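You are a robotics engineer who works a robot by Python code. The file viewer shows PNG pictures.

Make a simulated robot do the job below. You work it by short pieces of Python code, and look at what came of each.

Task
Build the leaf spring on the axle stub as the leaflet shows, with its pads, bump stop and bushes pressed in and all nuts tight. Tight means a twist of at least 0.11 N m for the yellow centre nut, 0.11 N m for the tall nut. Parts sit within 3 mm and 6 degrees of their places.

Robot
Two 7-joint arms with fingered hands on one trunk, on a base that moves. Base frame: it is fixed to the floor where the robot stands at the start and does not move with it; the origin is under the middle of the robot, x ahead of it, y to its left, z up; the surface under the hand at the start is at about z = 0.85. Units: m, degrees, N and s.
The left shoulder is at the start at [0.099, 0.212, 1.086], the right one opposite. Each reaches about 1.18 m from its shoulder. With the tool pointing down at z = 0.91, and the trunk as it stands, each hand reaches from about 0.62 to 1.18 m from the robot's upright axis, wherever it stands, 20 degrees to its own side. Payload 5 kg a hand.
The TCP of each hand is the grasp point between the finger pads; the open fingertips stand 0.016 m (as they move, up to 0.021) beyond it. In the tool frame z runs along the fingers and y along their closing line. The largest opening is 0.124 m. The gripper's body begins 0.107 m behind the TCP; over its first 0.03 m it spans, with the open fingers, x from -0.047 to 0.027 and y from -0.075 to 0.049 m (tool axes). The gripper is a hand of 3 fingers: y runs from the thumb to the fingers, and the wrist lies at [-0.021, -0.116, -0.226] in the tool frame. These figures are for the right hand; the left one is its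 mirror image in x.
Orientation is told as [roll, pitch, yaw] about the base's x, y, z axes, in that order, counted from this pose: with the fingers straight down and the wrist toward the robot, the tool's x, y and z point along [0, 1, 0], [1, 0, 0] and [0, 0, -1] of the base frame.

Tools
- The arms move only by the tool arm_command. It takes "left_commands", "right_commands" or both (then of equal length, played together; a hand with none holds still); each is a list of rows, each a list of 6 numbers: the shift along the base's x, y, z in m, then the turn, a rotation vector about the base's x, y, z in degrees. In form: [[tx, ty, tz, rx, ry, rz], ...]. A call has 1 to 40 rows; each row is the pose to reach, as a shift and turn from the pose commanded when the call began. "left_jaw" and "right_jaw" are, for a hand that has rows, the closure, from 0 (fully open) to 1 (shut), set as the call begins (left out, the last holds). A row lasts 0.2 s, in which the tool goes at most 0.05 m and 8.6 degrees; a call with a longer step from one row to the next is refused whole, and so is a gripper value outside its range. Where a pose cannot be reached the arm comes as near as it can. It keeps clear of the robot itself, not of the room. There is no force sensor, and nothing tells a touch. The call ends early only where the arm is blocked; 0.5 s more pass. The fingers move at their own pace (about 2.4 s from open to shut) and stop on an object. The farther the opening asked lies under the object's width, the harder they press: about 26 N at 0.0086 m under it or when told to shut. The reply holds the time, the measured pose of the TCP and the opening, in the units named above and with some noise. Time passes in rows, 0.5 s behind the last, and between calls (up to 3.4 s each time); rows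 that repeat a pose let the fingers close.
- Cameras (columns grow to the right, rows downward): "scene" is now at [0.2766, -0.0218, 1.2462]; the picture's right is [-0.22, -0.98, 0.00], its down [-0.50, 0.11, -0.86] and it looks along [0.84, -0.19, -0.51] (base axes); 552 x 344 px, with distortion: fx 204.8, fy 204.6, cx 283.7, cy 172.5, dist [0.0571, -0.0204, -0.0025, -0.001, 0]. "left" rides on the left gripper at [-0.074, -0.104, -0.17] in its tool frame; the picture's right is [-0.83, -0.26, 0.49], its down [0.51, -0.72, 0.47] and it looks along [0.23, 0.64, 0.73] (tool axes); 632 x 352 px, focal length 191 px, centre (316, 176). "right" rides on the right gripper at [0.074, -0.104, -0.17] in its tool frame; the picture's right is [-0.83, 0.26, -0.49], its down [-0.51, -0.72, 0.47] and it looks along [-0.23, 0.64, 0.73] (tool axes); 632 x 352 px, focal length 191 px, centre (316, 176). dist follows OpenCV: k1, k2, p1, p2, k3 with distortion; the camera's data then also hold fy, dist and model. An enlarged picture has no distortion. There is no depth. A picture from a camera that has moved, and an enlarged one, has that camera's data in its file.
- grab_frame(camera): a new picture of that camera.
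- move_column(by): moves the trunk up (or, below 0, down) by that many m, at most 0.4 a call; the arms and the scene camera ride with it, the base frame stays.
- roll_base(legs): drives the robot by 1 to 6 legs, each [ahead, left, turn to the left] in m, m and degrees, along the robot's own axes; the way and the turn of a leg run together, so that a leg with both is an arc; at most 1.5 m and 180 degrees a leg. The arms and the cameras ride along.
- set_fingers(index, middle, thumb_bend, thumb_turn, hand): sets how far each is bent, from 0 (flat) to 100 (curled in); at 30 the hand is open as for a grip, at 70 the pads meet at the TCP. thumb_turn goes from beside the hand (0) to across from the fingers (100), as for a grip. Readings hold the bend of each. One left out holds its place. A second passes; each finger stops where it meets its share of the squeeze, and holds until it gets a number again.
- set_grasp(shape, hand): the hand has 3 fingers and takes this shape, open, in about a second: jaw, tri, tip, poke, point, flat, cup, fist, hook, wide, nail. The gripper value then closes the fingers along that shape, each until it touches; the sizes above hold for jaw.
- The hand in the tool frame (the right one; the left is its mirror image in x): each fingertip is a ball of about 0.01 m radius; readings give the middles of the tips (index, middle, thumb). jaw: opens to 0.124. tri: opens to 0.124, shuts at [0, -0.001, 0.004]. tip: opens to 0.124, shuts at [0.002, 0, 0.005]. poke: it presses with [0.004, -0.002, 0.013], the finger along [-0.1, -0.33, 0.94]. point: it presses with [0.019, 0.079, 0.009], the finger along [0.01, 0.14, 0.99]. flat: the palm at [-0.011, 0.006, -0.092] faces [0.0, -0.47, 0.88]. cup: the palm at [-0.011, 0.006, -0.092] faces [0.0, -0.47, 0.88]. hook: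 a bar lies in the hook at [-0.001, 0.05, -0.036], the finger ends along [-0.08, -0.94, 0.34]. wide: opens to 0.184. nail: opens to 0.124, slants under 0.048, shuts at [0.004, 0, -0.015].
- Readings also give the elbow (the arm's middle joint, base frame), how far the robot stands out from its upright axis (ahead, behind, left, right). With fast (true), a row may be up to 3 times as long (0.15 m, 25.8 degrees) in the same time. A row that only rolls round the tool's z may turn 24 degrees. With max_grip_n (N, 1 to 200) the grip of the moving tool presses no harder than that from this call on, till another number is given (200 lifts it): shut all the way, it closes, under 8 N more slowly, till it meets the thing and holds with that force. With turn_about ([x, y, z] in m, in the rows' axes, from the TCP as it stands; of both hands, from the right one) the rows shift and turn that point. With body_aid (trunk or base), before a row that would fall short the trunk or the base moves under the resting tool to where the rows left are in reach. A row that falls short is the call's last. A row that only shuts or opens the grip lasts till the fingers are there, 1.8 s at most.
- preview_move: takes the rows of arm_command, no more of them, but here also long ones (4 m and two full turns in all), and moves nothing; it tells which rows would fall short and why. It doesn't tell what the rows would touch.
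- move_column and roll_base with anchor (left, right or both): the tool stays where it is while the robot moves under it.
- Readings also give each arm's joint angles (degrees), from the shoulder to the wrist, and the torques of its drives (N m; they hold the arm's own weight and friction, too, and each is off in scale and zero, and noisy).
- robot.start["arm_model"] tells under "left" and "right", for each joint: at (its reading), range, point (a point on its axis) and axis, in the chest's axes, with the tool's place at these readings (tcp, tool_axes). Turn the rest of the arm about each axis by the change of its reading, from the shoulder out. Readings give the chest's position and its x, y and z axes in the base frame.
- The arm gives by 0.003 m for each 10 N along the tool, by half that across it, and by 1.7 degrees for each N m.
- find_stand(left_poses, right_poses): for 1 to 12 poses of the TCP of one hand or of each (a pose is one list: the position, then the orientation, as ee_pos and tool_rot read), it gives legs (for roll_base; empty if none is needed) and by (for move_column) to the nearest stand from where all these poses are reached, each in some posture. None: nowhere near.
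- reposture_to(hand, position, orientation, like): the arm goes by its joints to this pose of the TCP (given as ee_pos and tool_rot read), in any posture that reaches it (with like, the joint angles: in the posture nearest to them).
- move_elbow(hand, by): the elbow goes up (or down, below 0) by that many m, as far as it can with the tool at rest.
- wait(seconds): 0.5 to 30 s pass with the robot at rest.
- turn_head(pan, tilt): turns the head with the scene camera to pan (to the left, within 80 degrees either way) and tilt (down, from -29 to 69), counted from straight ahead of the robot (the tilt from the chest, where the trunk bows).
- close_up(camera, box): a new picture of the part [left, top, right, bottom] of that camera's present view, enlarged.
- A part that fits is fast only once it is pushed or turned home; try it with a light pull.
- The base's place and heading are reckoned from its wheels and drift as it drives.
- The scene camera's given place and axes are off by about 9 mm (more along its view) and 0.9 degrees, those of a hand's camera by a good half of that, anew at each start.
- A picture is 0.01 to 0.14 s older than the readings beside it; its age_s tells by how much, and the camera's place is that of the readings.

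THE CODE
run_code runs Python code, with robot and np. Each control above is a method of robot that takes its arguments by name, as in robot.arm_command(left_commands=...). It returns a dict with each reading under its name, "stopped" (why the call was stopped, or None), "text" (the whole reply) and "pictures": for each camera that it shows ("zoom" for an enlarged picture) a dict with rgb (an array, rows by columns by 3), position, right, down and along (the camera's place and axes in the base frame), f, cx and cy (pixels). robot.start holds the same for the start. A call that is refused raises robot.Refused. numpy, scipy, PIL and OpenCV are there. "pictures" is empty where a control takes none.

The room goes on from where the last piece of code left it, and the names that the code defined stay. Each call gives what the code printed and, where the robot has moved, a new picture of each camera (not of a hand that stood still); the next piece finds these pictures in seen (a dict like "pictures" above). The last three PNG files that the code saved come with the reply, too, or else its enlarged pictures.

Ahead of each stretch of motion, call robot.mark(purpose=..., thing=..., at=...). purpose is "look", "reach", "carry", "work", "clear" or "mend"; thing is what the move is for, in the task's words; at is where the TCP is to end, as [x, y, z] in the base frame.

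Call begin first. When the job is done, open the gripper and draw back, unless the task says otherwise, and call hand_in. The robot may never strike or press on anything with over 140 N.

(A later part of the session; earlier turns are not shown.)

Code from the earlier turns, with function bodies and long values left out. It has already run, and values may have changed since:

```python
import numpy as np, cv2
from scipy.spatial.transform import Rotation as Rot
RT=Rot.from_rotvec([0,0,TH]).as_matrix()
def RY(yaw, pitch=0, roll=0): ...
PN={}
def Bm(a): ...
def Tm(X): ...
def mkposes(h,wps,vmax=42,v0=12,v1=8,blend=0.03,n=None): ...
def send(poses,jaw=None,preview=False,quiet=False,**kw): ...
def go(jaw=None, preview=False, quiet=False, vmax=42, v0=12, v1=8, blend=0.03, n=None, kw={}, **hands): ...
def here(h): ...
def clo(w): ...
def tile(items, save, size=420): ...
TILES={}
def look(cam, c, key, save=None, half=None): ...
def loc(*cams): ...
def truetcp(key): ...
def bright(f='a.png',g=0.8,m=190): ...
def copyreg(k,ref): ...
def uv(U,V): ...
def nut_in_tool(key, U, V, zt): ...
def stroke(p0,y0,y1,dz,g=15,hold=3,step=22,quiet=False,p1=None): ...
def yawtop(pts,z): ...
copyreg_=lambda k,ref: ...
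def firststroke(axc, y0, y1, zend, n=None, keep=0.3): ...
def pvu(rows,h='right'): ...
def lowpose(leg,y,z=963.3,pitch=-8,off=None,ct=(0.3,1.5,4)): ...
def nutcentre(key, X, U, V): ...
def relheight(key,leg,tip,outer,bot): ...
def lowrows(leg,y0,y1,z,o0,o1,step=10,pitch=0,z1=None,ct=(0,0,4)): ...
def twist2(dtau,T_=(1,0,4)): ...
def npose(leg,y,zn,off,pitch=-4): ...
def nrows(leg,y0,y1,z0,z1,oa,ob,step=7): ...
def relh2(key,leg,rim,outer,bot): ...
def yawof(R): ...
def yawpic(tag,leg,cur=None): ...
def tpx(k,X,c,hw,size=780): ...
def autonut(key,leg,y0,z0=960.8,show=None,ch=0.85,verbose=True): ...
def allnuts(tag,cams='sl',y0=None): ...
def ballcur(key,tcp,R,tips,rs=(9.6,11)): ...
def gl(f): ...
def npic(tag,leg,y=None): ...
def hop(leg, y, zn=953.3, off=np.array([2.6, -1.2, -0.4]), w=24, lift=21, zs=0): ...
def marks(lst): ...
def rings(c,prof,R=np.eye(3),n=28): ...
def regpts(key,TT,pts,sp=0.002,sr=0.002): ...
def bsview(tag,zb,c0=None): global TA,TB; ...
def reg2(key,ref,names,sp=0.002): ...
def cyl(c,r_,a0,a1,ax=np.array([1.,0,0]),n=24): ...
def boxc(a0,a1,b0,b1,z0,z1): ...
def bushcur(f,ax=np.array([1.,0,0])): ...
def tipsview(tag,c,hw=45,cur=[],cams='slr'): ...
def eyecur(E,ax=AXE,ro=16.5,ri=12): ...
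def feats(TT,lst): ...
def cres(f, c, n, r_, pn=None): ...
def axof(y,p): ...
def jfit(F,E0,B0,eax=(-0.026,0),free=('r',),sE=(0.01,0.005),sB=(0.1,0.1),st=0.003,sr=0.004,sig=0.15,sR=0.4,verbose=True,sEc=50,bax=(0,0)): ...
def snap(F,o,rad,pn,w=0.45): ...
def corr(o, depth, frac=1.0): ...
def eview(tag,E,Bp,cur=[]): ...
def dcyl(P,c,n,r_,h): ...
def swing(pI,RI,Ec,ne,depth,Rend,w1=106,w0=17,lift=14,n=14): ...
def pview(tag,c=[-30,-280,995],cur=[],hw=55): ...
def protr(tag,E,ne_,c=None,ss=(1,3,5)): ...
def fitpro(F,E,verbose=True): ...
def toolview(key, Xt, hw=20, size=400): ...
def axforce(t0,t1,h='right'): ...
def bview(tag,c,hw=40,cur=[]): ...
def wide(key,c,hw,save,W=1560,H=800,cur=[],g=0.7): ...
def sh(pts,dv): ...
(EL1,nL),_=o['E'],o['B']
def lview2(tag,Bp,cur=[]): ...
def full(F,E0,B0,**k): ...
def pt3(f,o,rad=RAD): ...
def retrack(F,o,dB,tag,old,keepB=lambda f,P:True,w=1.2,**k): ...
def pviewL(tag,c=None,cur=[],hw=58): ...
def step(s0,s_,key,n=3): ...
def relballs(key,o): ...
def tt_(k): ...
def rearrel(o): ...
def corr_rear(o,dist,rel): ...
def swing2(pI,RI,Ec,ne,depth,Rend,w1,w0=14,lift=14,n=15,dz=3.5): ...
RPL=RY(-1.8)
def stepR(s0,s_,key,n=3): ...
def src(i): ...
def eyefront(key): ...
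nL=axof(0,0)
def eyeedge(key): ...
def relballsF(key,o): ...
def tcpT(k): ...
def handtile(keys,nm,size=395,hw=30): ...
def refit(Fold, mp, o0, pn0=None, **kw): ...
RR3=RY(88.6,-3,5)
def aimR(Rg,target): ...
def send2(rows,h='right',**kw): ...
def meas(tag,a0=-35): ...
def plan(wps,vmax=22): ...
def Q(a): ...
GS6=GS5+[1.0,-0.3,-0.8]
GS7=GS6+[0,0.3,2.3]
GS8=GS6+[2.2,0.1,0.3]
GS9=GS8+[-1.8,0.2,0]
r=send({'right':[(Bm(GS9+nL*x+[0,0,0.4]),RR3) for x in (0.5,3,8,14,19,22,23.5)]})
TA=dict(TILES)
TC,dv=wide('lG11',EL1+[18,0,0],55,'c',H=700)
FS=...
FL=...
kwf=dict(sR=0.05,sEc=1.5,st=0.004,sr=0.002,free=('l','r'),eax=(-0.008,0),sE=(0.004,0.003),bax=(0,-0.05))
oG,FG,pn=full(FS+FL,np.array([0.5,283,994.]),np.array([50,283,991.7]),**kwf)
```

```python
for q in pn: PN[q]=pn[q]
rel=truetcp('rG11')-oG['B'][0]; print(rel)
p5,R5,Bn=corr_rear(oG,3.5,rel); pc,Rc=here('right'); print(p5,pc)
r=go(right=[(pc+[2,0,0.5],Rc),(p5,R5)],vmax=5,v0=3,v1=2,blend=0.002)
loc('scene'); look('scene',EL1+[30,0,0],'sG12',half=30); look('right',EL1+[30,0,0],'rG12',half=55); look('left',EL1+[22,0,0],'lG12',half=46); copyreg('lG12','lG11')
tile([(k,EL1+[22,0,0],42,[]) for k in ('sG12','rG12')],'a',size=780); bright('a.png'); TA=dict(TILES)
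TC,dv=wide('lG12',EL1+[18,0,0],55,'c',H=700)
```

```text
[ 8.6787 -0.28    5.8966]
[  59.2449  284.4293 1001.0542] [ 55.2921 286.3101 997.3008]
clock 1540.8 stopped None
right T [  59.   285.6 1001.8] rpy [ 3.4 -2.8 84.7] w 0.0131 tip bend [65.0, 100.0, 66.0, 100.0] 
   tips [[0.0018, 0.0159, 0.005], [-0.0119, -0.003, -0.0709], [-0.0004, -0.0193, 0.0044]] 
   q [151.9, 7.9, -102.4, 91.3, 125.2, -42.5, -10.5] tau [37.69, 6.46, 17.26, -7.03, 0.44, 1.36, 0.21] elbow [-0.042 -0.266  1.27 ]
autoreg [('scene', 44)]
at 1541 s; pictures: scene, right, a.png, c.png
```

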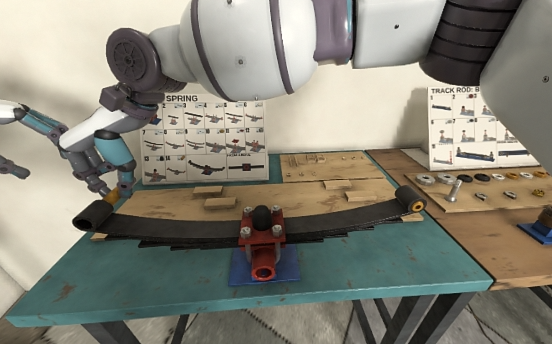

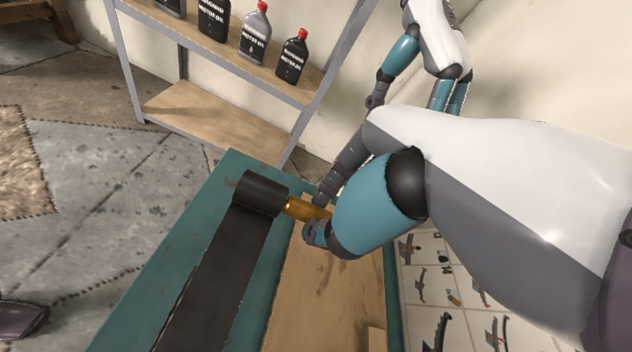

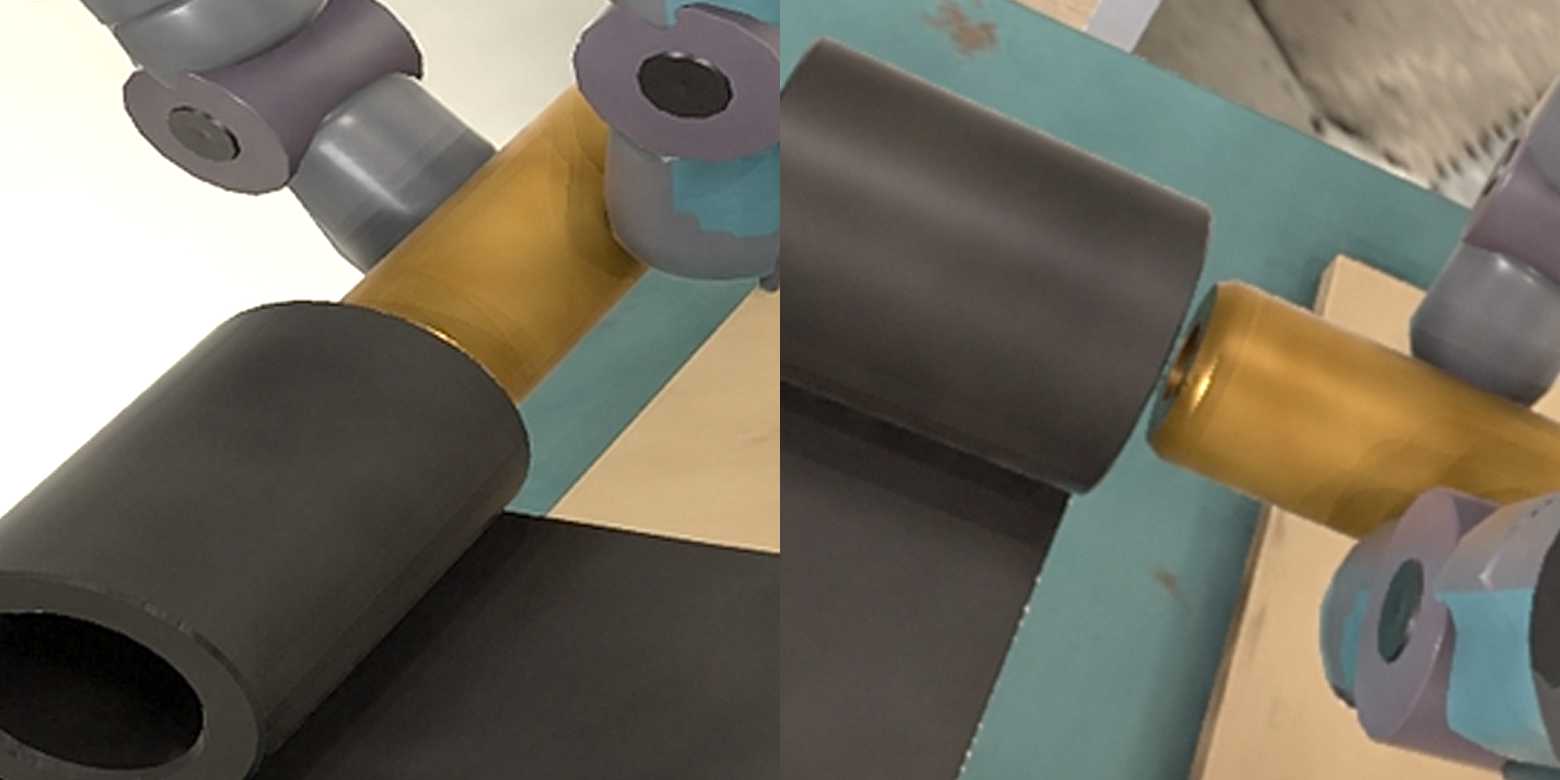

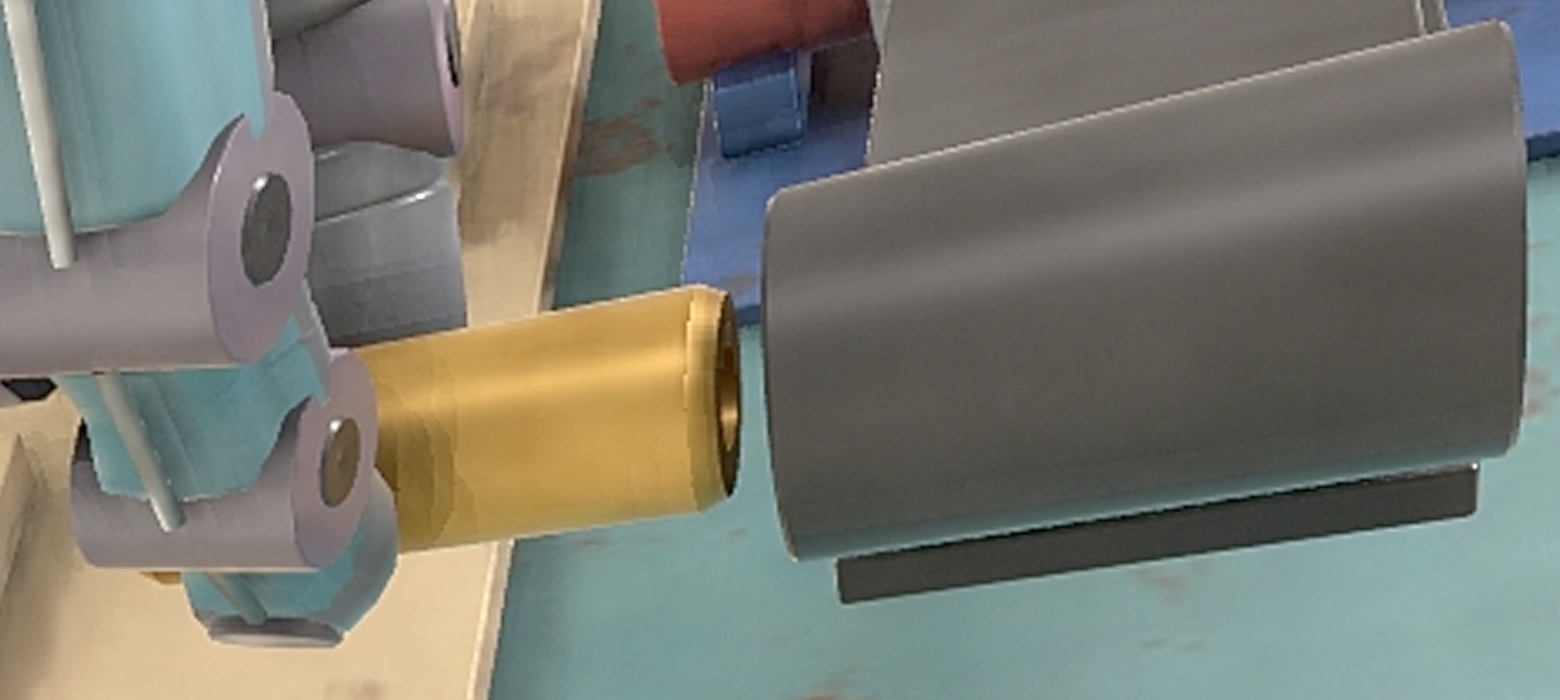

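```python
FS=feats(TA,[('E','c',21.5,'Ro',[(255,307),(320,301),(400,317),(470,357),(520,411),(531,456),(1212,225),(1200,280),(1150,395),(1112,465)]),('E','s',0,'Ro',[(180,353),(100,425),(20,498),(505,512),(860,53),(1010,120),(1190,200)]),
 ('E','c',-21.5,'Ro',[(30,573),(120,588),(200,628),(803,58),(788,80)]),
 ('B','s',0,'rb',[(380,261),(480,165),(550,104),(545,378),(590,330),(630,286),(1280,299),(1360,333),(1545,413),(1200,474),(1260,499),(1340,532)]),('B','c',-25,'rf',[(1212,300),(1192,375),(1165,425)])])
FL=feats(TC,[('E','s',0,'Ro',sh([(820,177),(1000,136),(1250,77),(1470,26),(840,553),(1000,528),(1250,491),(1480,457)],dv)),('E','c',21.7,'Ro',sh([(763,325),(766,225),(778,475)],dv)),('E','c',-21.7,'Ro',sh([(1526,205),(1522,355)],dv)),
 ('B','s',0,'rb',sh([(400,340),(540,313),(670,289),(440,546),(560,530),(680,513)],dv)),('B','c',-25,'rf',sh([(741,400),(738,330),(738,460)],dv))])
oG2,FG2,pn=full(FS+FL,oG['E'][0],Bn,**{**kwf,'bax':(0,0)})
rearrel(oG2)
```

```text
eye [ -0.52 282.86 994.08] [ 1.    -0.003  0.001] bush [ 51.45 282.63 994.21] [ 0.999 -0.03   0.015] {'Ro': np.float64(16.75), 'Ri': np.float64(10.7), 'rb': np.float64(10.4), 'rf': np.float64(9.23), 'rh': np.float64(4.8)}
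tip depth, off b, off z, yaw, pitch [98.96 -0.74  0.44 -1.52  0.79] +- [0.18 0.31 0.27 0.36 0.34] rms 0.12 max 0.43
cam [-0.  -2.5  0.7] [0.09 0.14 0.11]
cam [ 0.8 -1.4 -2.1] [ 0.03  0.08 -0.18]
tip behind rear face 5.0 lateral [ 0.59 -0.25] yaw,pitch [-1.5  0.8]
at 1541 s; pictures: none, as the robot has not moved
```

```python
pc,Rc=here('right'); R6=Rot.from_rotvec(RT@np.radians([0,0.5,1.2])).as_matrix()@Rc; pR0=pc+[0,0.1,0.0]; ks=[]
robot.mark(purpose='work',thing='press the second orange bush into the left eye from the rear',at=list(Bm(pR0-26*nL)))
r=send({'right':[(Bm(pR0-nL*x),R6) for x in (1,3)]},quiet=True); tau0=np.array(r['right_joint torques']); s0=3
for i,s_ in enumerate((9,17,25.5)):
    r=send({'right':[(Bm(pR0-nL*x),R6) for x in np.linspace(s0,s_,5)[1:]]},quiet=True); s0=s_; F_=axforce(tau0,r['right_joint torques'])
    k='lH%d'%i; look('left',EL1+[18,0,0],k,half=36); copyreg(k,'lS8'); ks.append(k); print(s_,round(F_,1),r['right_joint torques'],Tm(r['right_ee_pos']).round(1))
    if F_<-2.5: break
tile([(k,EL1+[26,0,0],24,[]) for k in ks],'a',size=500); bright('a.png',0.7)
look('right',EL1+[25,0,0],'rH3',half=50); handtile(('rG12','rH3'),'b',size=520,hw=36)
```

```text
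9 0.6 [39.1, 6.39, 16.53, -8.17, 0.36, 1.21, 0.15] [  51.6  285.1 1002.3]
17 0.5 [37.78, 6.86, 15.85, -7.93, 0.4, 1.21, 0.17] [  43.   284.8 1000.9]
!! right err 0.01 None clock: 1546.2
left_ee_pos: [0.974, 0.377, 1.0325]
left_tool_rot: [0.1, -15.2, -72.9]
left_gripper_width: 0.0568
left_shape: jaw
left_bend: [51.0, 52.0, 50.0, 100.0]
left_fingertips: [[-0.0089, 0.0384, 0.0045], [0.0162, 0.0363, 0.0048], [-0.0001, -0.039, 0.0032]]
left_joint angles: [-23.3, 97.3, 73.5, 93.6, 128.3, -62.4, -43.1]
left_joint torques: [21.64, 16.7, 15.0, -0.71, 0.91, 1.25, 0.18]
left_e
25.5 -5.1 [29.4, 0.8, 8.22, -1.81, 0.0, -2.29, -0.04] [  32.1  285.3 1010.9]
at 1546 s; pictures: scene, right, a.png, b.png
```

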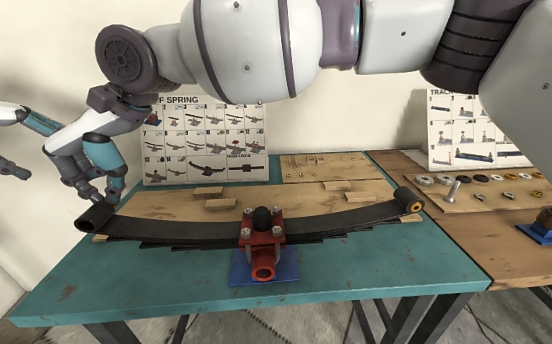

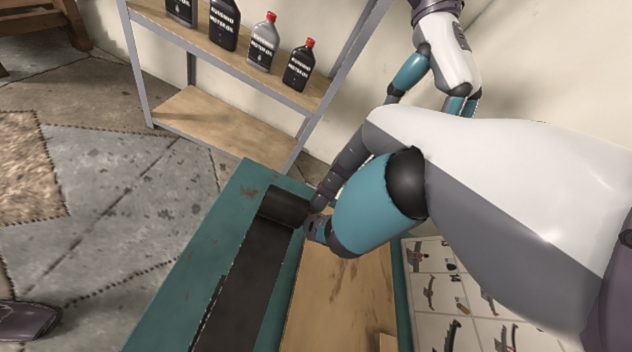

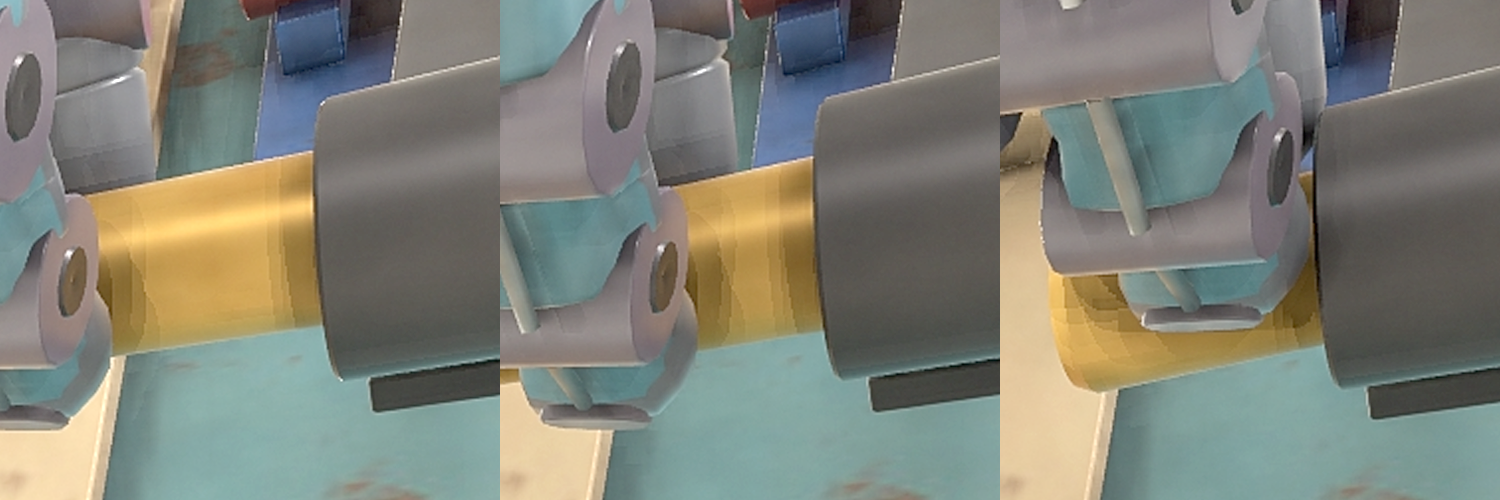

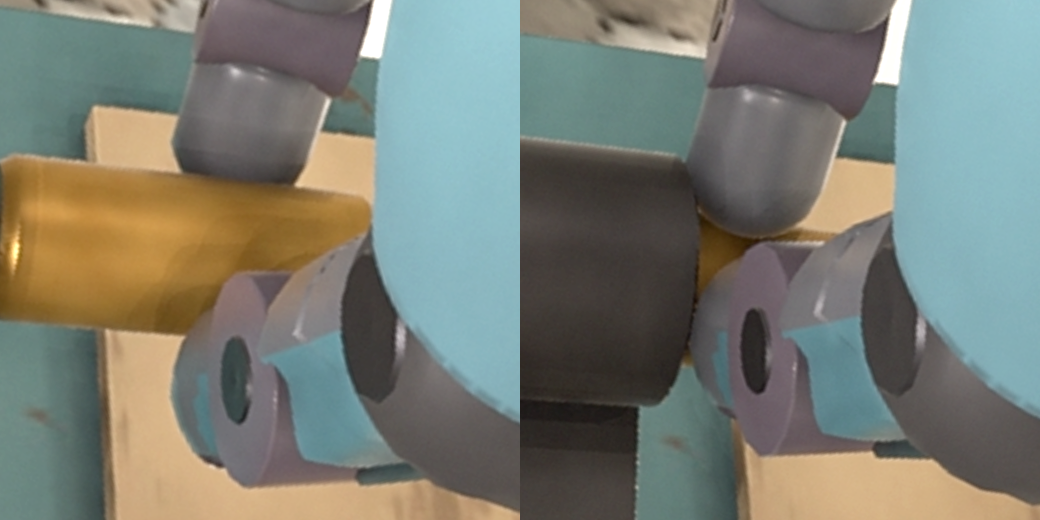

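```python
pc,Rc=here('right'); print(pc)
robot.mark(purpose='reach',thing='end face of the second orange bush',at=list(Bm([14,286,996])))
r=send({'right':[(Bm(pc+np.array(d)),Rc) for d in ([0,0,7],[0.5,0,13],[1,0,18],[1,0,21])]},jaw={'right':clo(92)},max_grip_n=30)
look('left',EL1+[14,0,0],'lH4',half=50); copyreg('lH4','lS8'); print(eyeedge('lH4')); wide('lH4',EL1+[12,0,0],56,'c',H=600)
```

```text
[  33.7449  284.5293 1001.0542]
clock 1547.5 stopped None
right T [  34.6  285.1 1025.7] rpy [ 4.  -3.  86.1] w 0.0904 tip bend [40.0, 93.0, 41.0, 99.0] 
   tips [[-0.0003, 0.0562, 0.0051], [-0.0138, -0.0049, -0.0564], [-0.0001, -0.0567, 0.0031]] 
   q [151.3, 8.8, -98.3, 93.4, 123.1, -45.3, -7.9] tau [37.64, 5.58, 15.99, -7.2, 0.37, 0.95, 0.2] elbow [-0.041 -0.274  1.271]
[-23.63  20.22]
at 1547 s; pictures: scene, right, c.png
```

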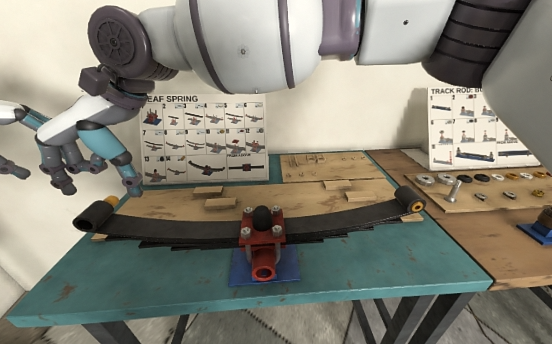

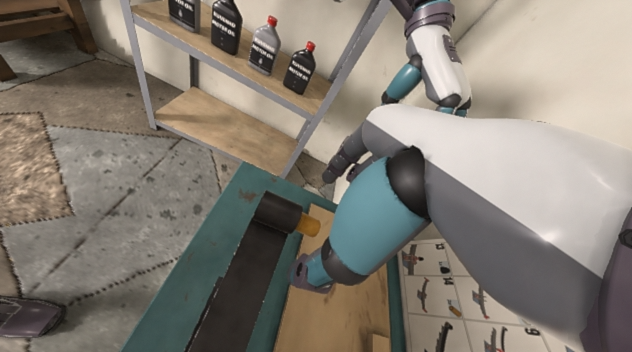

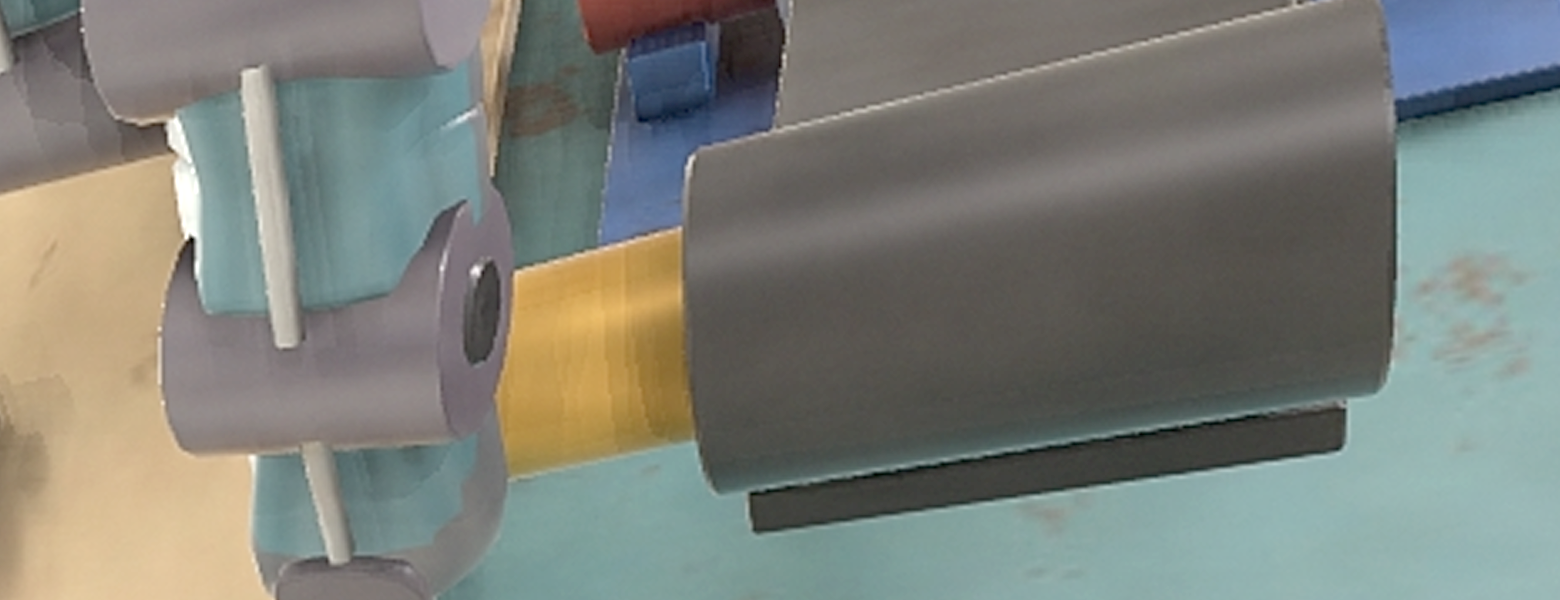

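```python
pc,Rc=here('right'); EC=np.array([-1.9,286.0,992.5]); pQ=np.array([13.5,286.3,995.8])
w=[(pc+[-8,1,0],RY(60,-2,3)),(pQ+[1,0,22],RY(12)),(pQ+[0,0,10],RPL),(pQ,RPL)]
rows_=mkposes('right',[(Bm(p),R) for p,R in w],28,8,5,0.012); mn=[]
for p,R in rows_:
    m_=99
    for t_,r_ in (([0,56.2,5.0],9.6),([0,-56.7,3.2],11)):
        P=Tm(p)+(R@np.array(t_))@RT; m_=min(m_,dcyl(P,EC,nL,16.7,22)-r_,dcyl(P,EC+27*nL,nL,10.4,25)-r_)
    mn.append(float(round(m_,1)))
print(mn)
if min(mn)>4 and pvu(rows_):
    r=send({'right':rows_})
    look('left',EL1+[14,0,0],'lI0',half=54); copyreg('lI0','lS8'); look('right',EL1+[40,0,0],'rI0',half=50)
    wide('lI0',EL1+[14,0,0],62,'c',H=600); tile([('rI0',EL1+[45,0,0],32,[])],'a',size=600); bright('a.png')
```

```text
[35.3, 34.3, 33.2, 31.8, 30.2, 28.1, 25.8, 23.1, 20.2, 17.1, 13.7, 10.8, 8.6, 7.5, 7.3, 7.7, 7.4, 8.0, 8.2, 8.3, 8.3]
21 every row is in reach
clock 1552.0 stopped None
right T [ 13.4 288.8 996.7] rpy [-0.2  0.1 -1.9] w 0.0904 tip bend [40.0, 93.0, 41.0, 99.0] 
   tips [[-0.0003, 0.0562, 0.0051], [-0.0138, -0.0049, -0.0564], [-0.0001, -0.0567, 0.0031]] 
   q [150.3, -4.1, -91.2, 100.7, 77.0, -93.1, 105.7] tau [33.59, 7.34, 15.11, -6.94, -1.17, -0.42, 0.07] elbow [-0.04  -0.166  1.261]
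at 1552 s; pictures: scene, right, c.png, a.png
```

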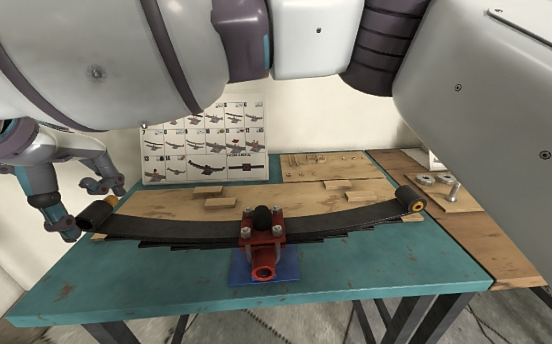

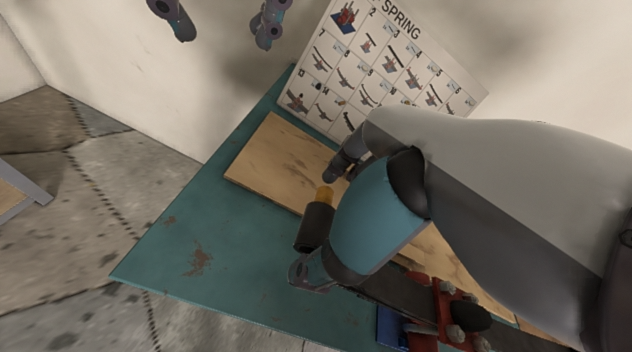

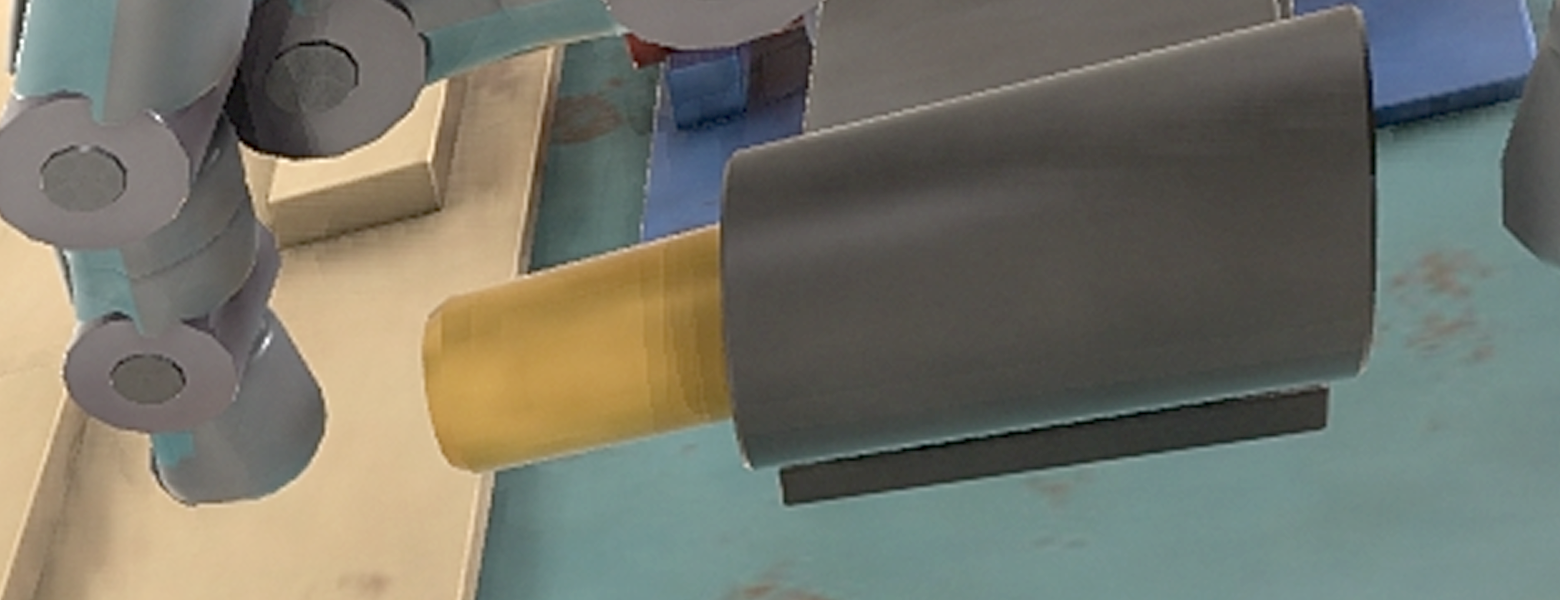

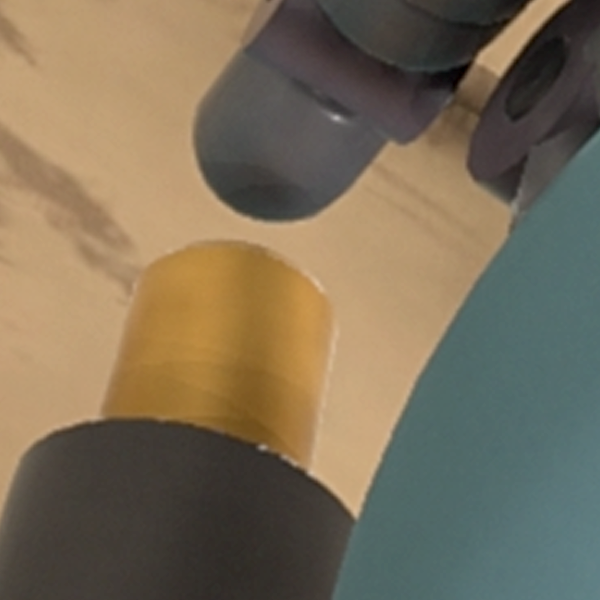

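```python
robot.mark(purpose='work',thing='press the second orange bush home in the left eye',at=list(Bm([-21.5,286.3,996.6])))
def Q(a): return (Bm([a,286.3,995.8+0.8*np.clip((3-a)/12,0,1)]),RPL)
r=send({'right':[Q(a) for a in (11,7,4.5)]},quiet=True); tau0=np.array(r['right_joint torques']); s0=4.5; ks=[]
for i,s_ in enumerate((-8,-15,-19)):
    r=send({'right':[Q(a) for a in np.linspace(s0,s_,6 if i==0 else 4)[1:]]},quiet=True); s0=s_; F_=axforce(tau0,r['right_joint torques'])
    k='lI%d'%(i+1); look('left',EL1+[4,0,0],k,half=48); copyreg(k,'lS8'); ks.append(k); print(s_,round(F_,1),r['right_joint torques'],Tm(r['right_ee_pos']).round(1),eyeedge(k)[0])
    if F_<-2.5: break
for k,nm in zip(ks[-2:],'ab'): wide(k,EL1+[-3,0,0],50,nm,H=600)
```

```text
-8 0.0 [32.18, 8.17, 14.48, -6.67, -1.18, -0.52, 0.22] [ -8.3 288.1 997.9] -23.83
-15 -0.4 [31.53, 8.59, 14.95, -6.46, -1.08, -0.54, 0.05] [-16.  286.9 997.6] -23.9
-19 0.0 [31.86, 7.73, 15.89, -6.96, -1.16, -0.64, 0.16] [-19.6 287.9 998.7] -24.22
at 1556 s; pictures: scene, right, a.png, b.png
```

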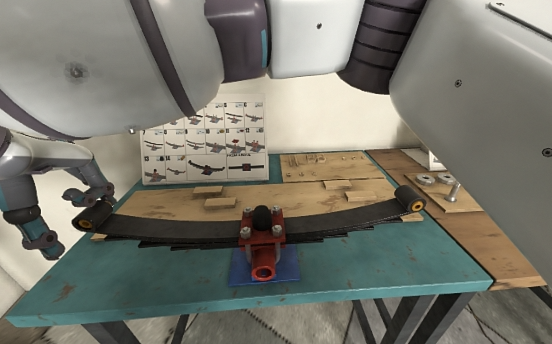

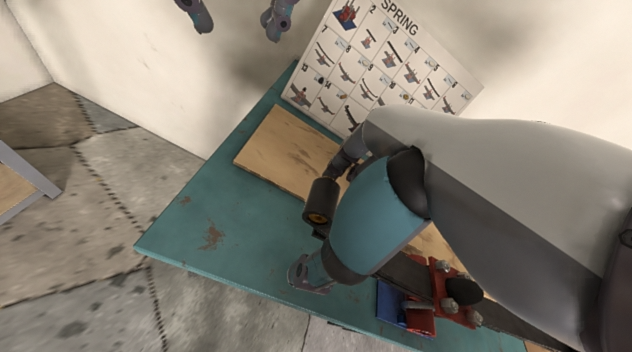

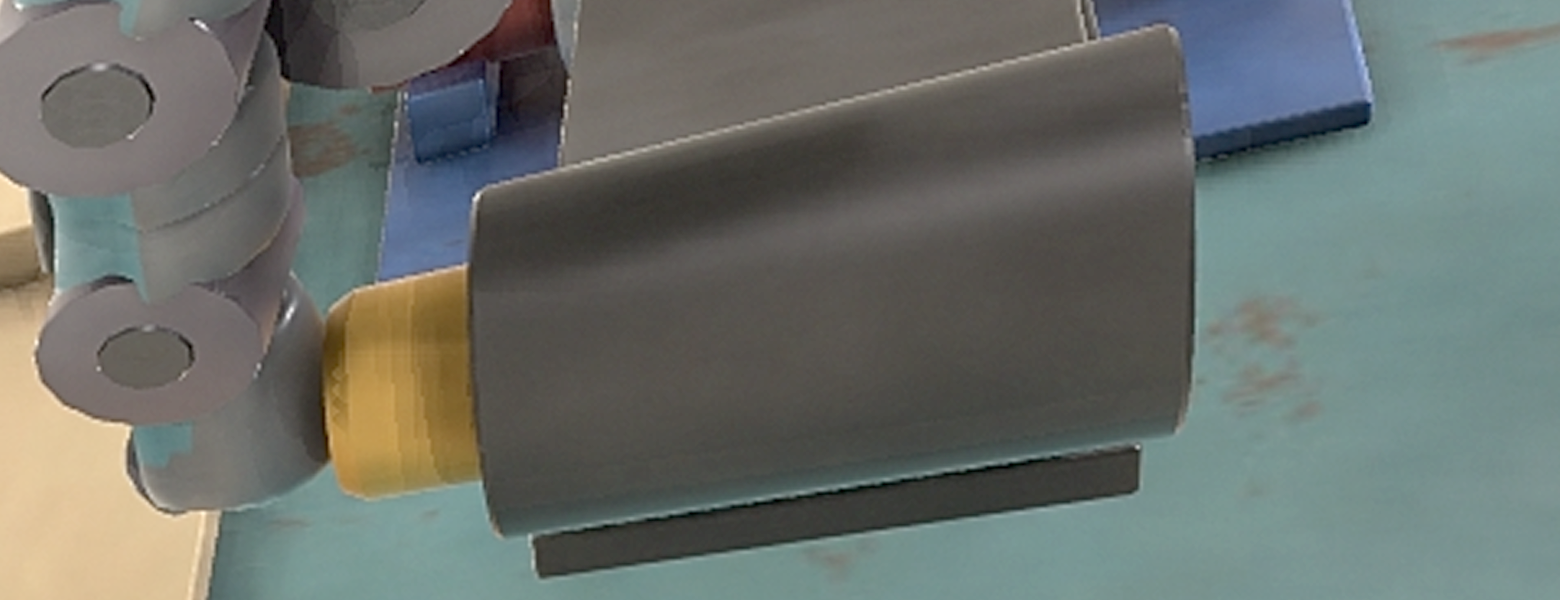

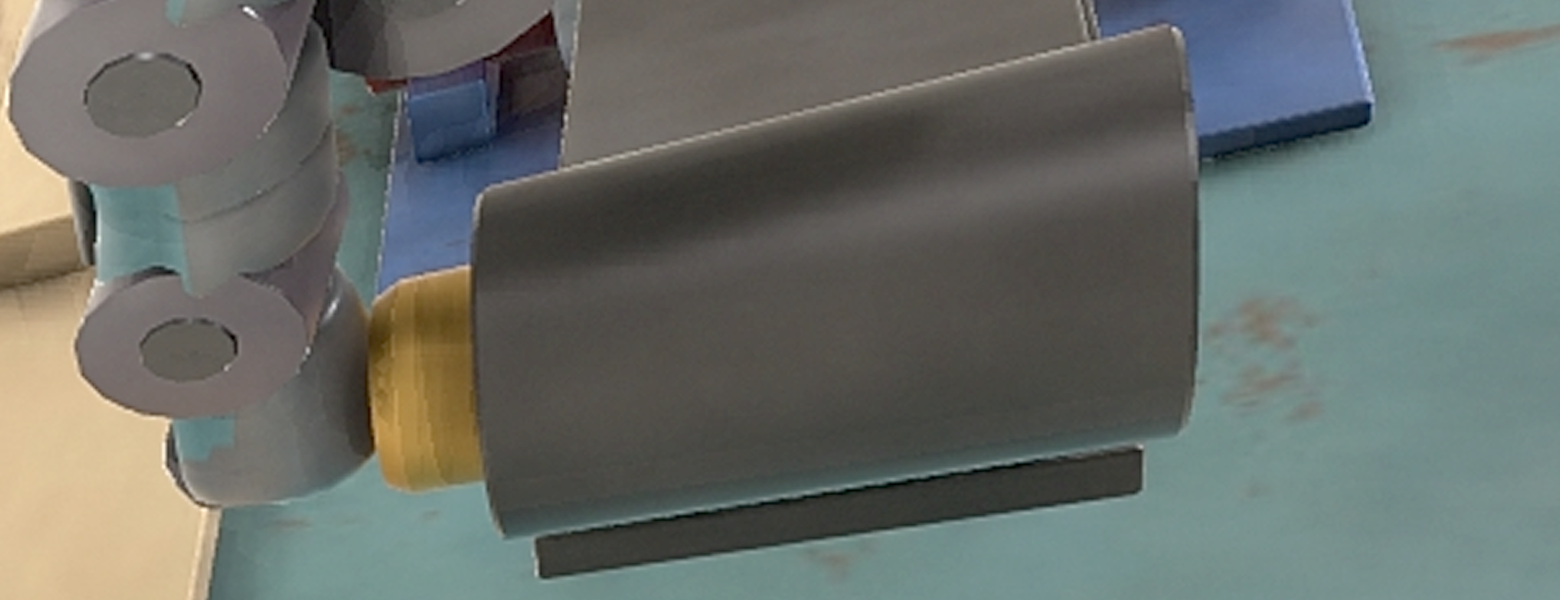

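```python
ks=[]
for i,s_ in enumerate((-23.8,-26.2)):
    r=send({'right':[Q(a) for a in np.linspace(s0,s_,4 if i==0 else 3)[1:]]},quiet=True); s0=s_; F_=axforce(tau0,r['right_joint torques'])
    k='lI%d'%(i+4); look('left',EL1+[0,0,0],k,half=46); copyreg(k,'lS8'); ks.append(k); print(s_,round(F_,1),r['right_joint torques'],Tm(r['right_ee_pos']).round(1),eyeedge(k)[0])
    if F_<-2.5: break
for k,nm in zip(ks[-2:],'ab'): wide(k,EL1+[-3,0,0],50,nm,H=600)
```

```text
-23.8 -0.7 [31.84, 8.38, 15.15, -6.35, -0.99, -0.52, 0.17] [-25.1 286.6 998.5] -24.56
-26.2 -0.5 [31.41, 8.37, 16.95, -7.33, -1.07, -0.4, 0.07] [-27.6 286.9 998.1] -24.54
at 1558 s; pictures: scene, right, a.png, b.png
```

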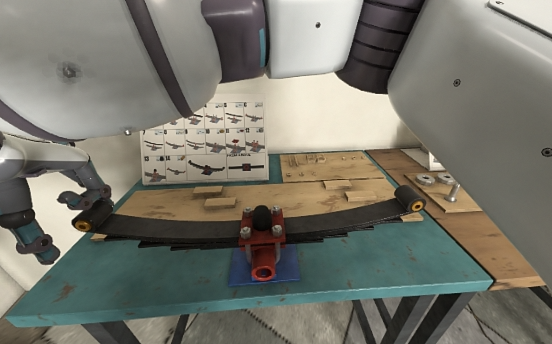

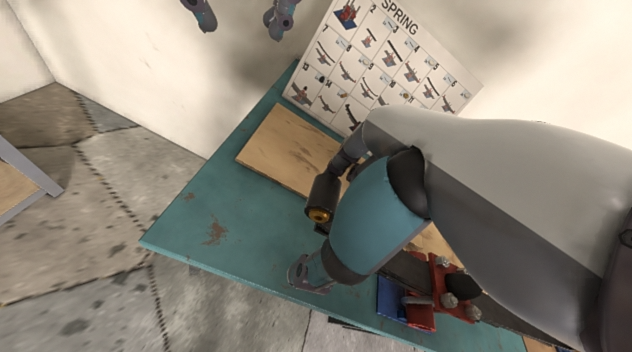

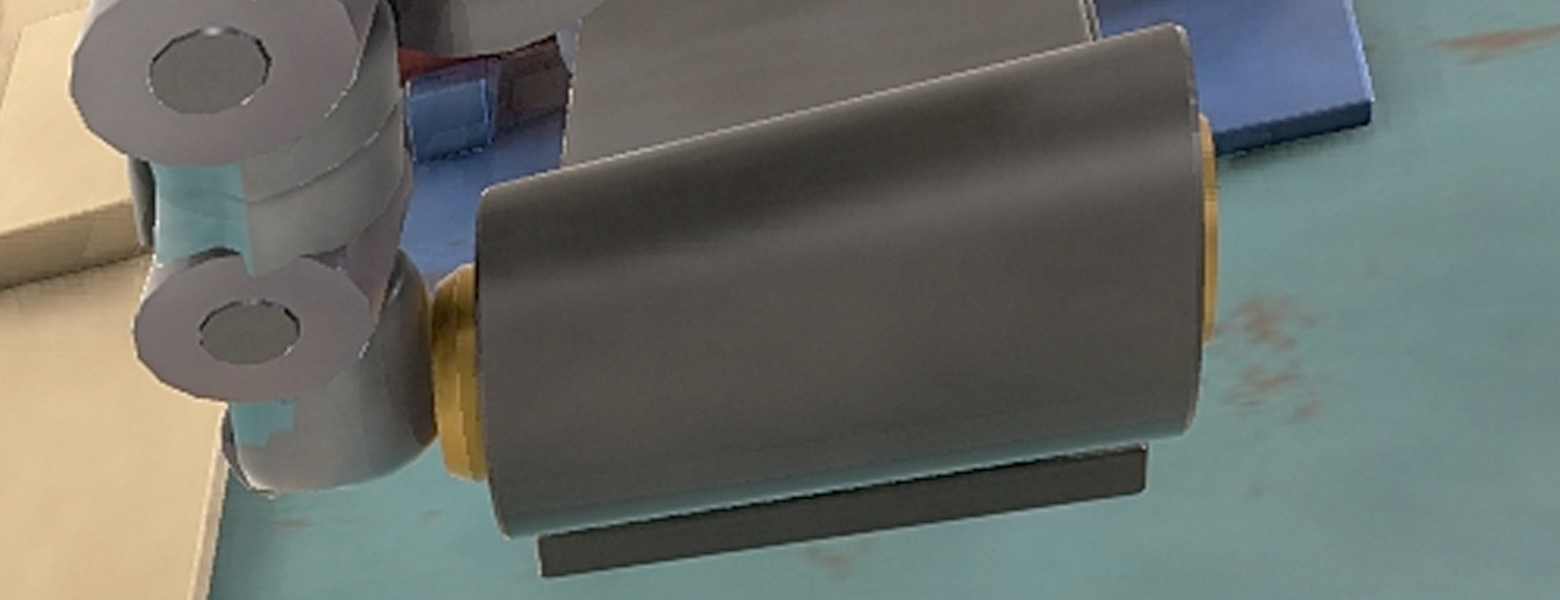

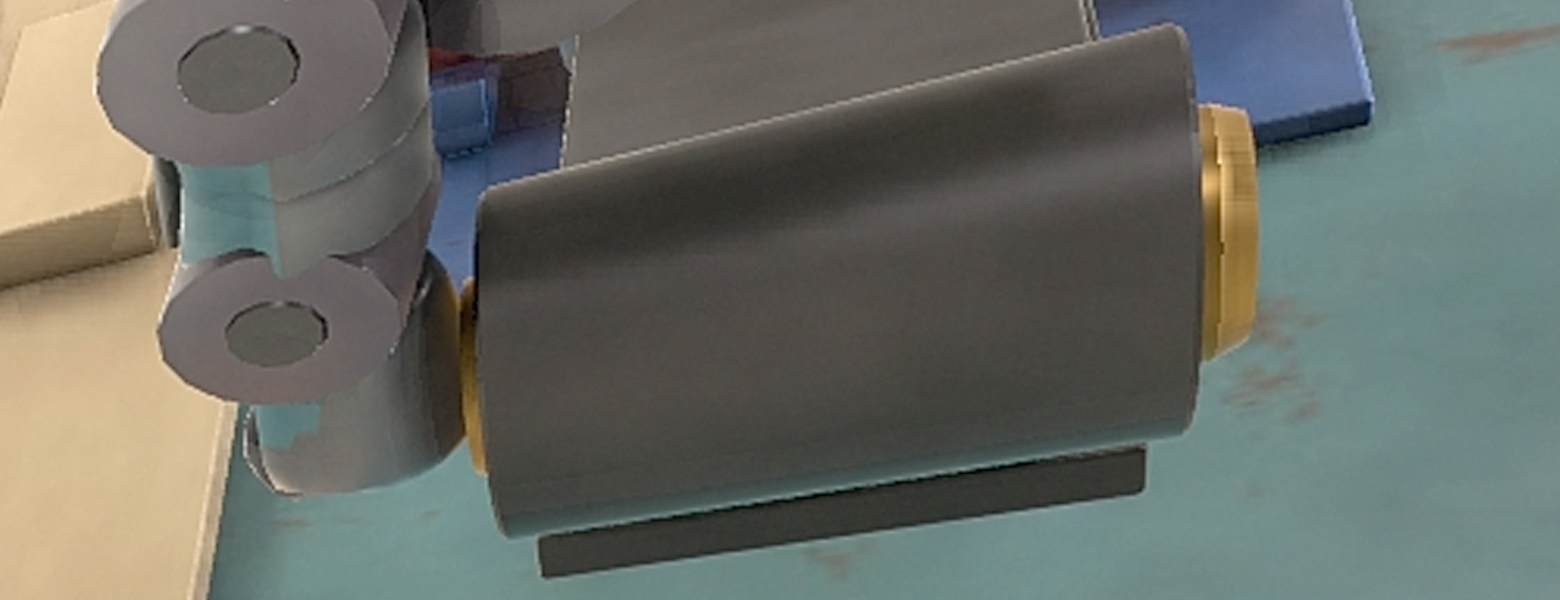

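```python
r=send({'right':[Q(a) for a in (-27.0,-27.7)]},quiet=True); s0=-27.7; F_=axforce(tau0,r['right_joint torques'])
look('left',EL1+[0,0,0],'lI6',half=46); copyreg('lI6','lS8'); print(round(F_,1),r['right_joint torques'],Tm(r['right_ee_pos']).round(1),eyeedge('lI6')[0])
wide('lI6',EL1+[-3,0,0],50,'c',H=600)
```

```text
-0.4 [31.85, 9.03, 15.69, -7.14, -1.04, -0.47, 0.06] [-28.4 287.3 998.9] -24.55
at 1558 s; pictures: scene, c.png
```

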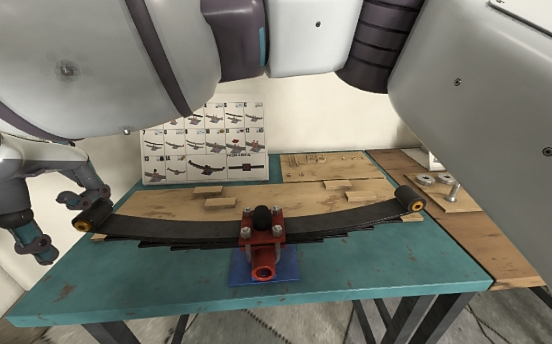

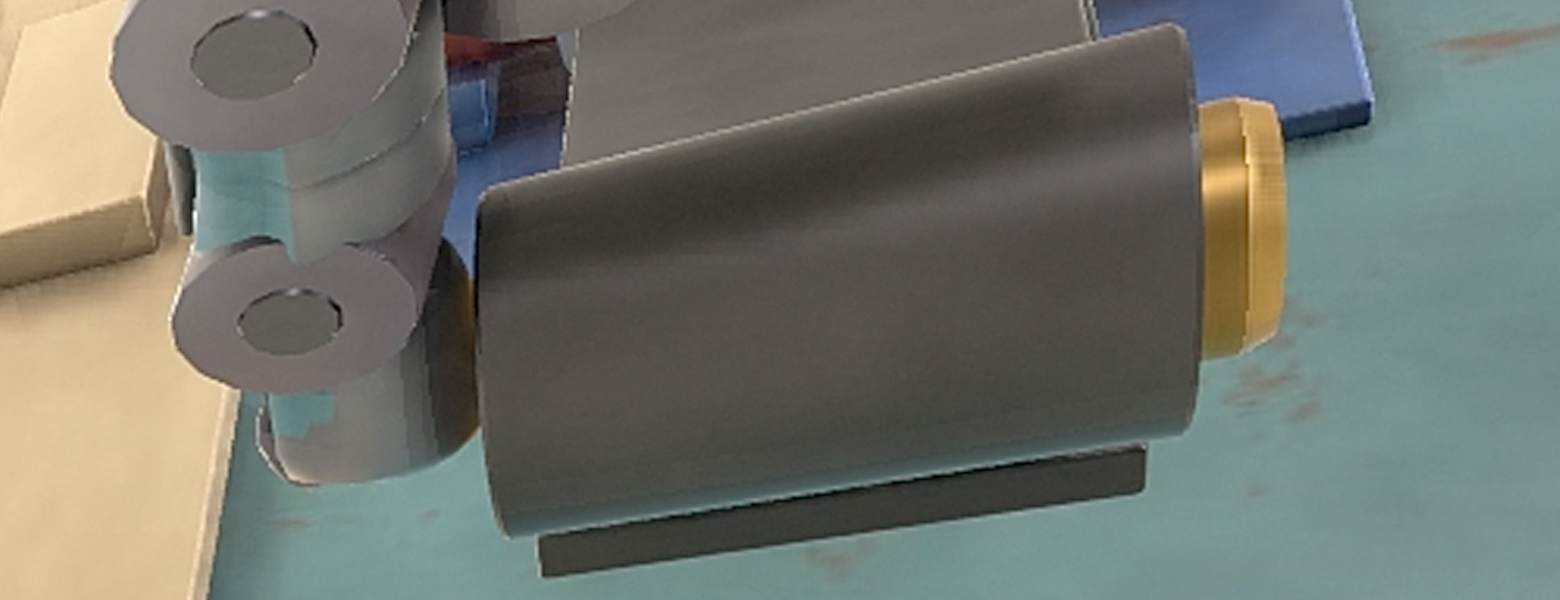

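```python
robot.mark(purpose='work',thing='centre the second orange bush in the left eye',at=list(Bm([19,286.3,995.5])))
r=send({'right':[(Bm([a,286.3,z]),RPL) for a,z in ((-24,996.6),(-14,996.3),(-2,995.9),(8,995.6),(12.5,995.5),(14,995.5))]},quiet=True)
look('left',EL1+[0,0,0],'lI7',half=46); copyreg('lI7','lS8'); wide('lI7',EL1+[-3,0,0],50,'c',H=600)
```

```text
at 1560 s; pictures: scene, right, c.png
```

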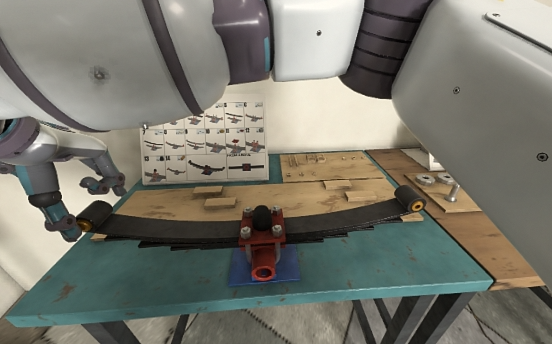

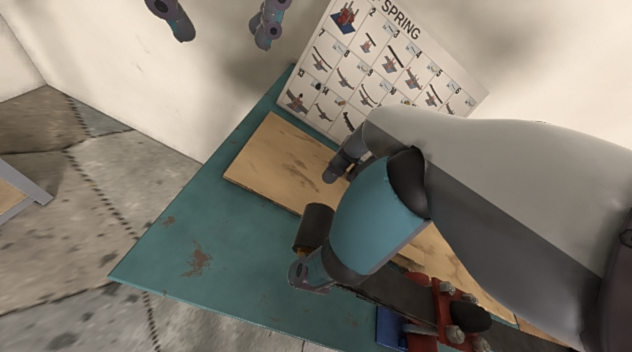

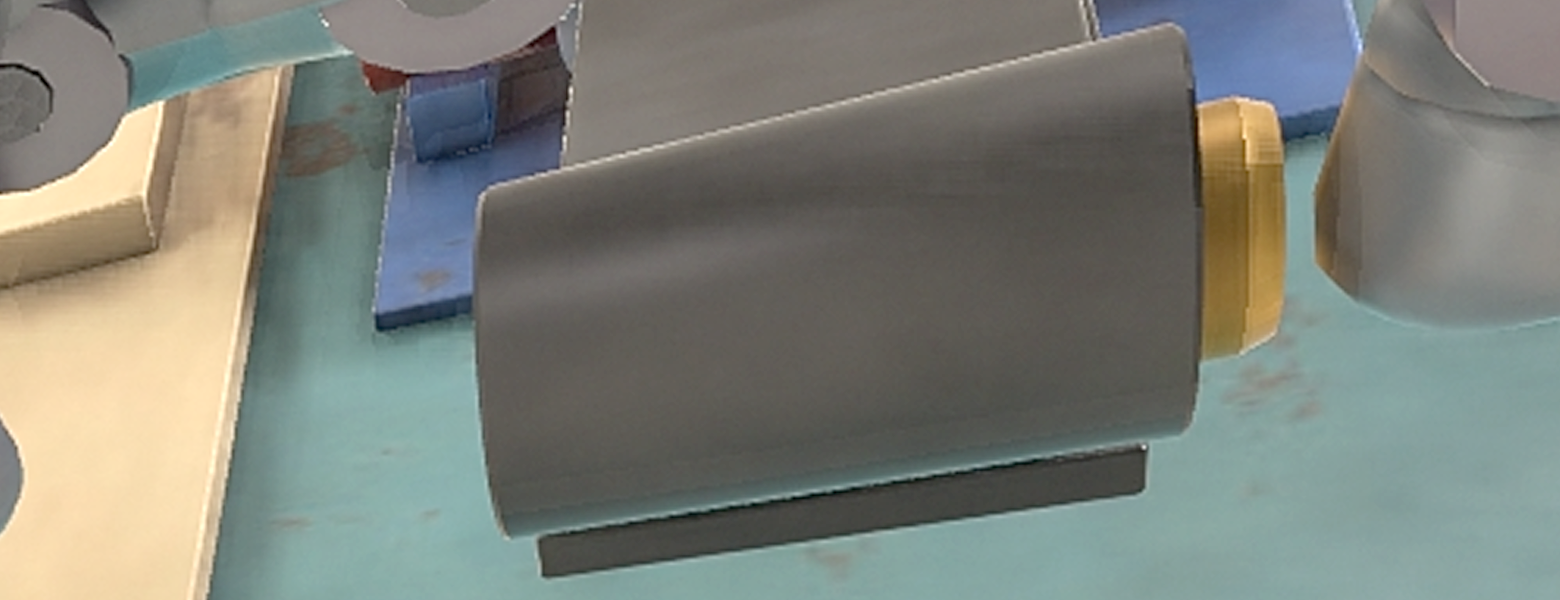

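```python
r=send({'right':[(Bm([a,286.3,995.5]),RPL) for a in (15.3,16.4,17.2)]},quiet=True)
look('left',EL1+[0,0,0],'lI8',half=46); copyreg('lI8','lS8'); print(eyeedge('lI8')); wide('lI8',EL1+[-3,0,0],50,'c',H=600)
```

```text
[-24.3   26.51]
at 1561 s; pictures: scene, c.png
```

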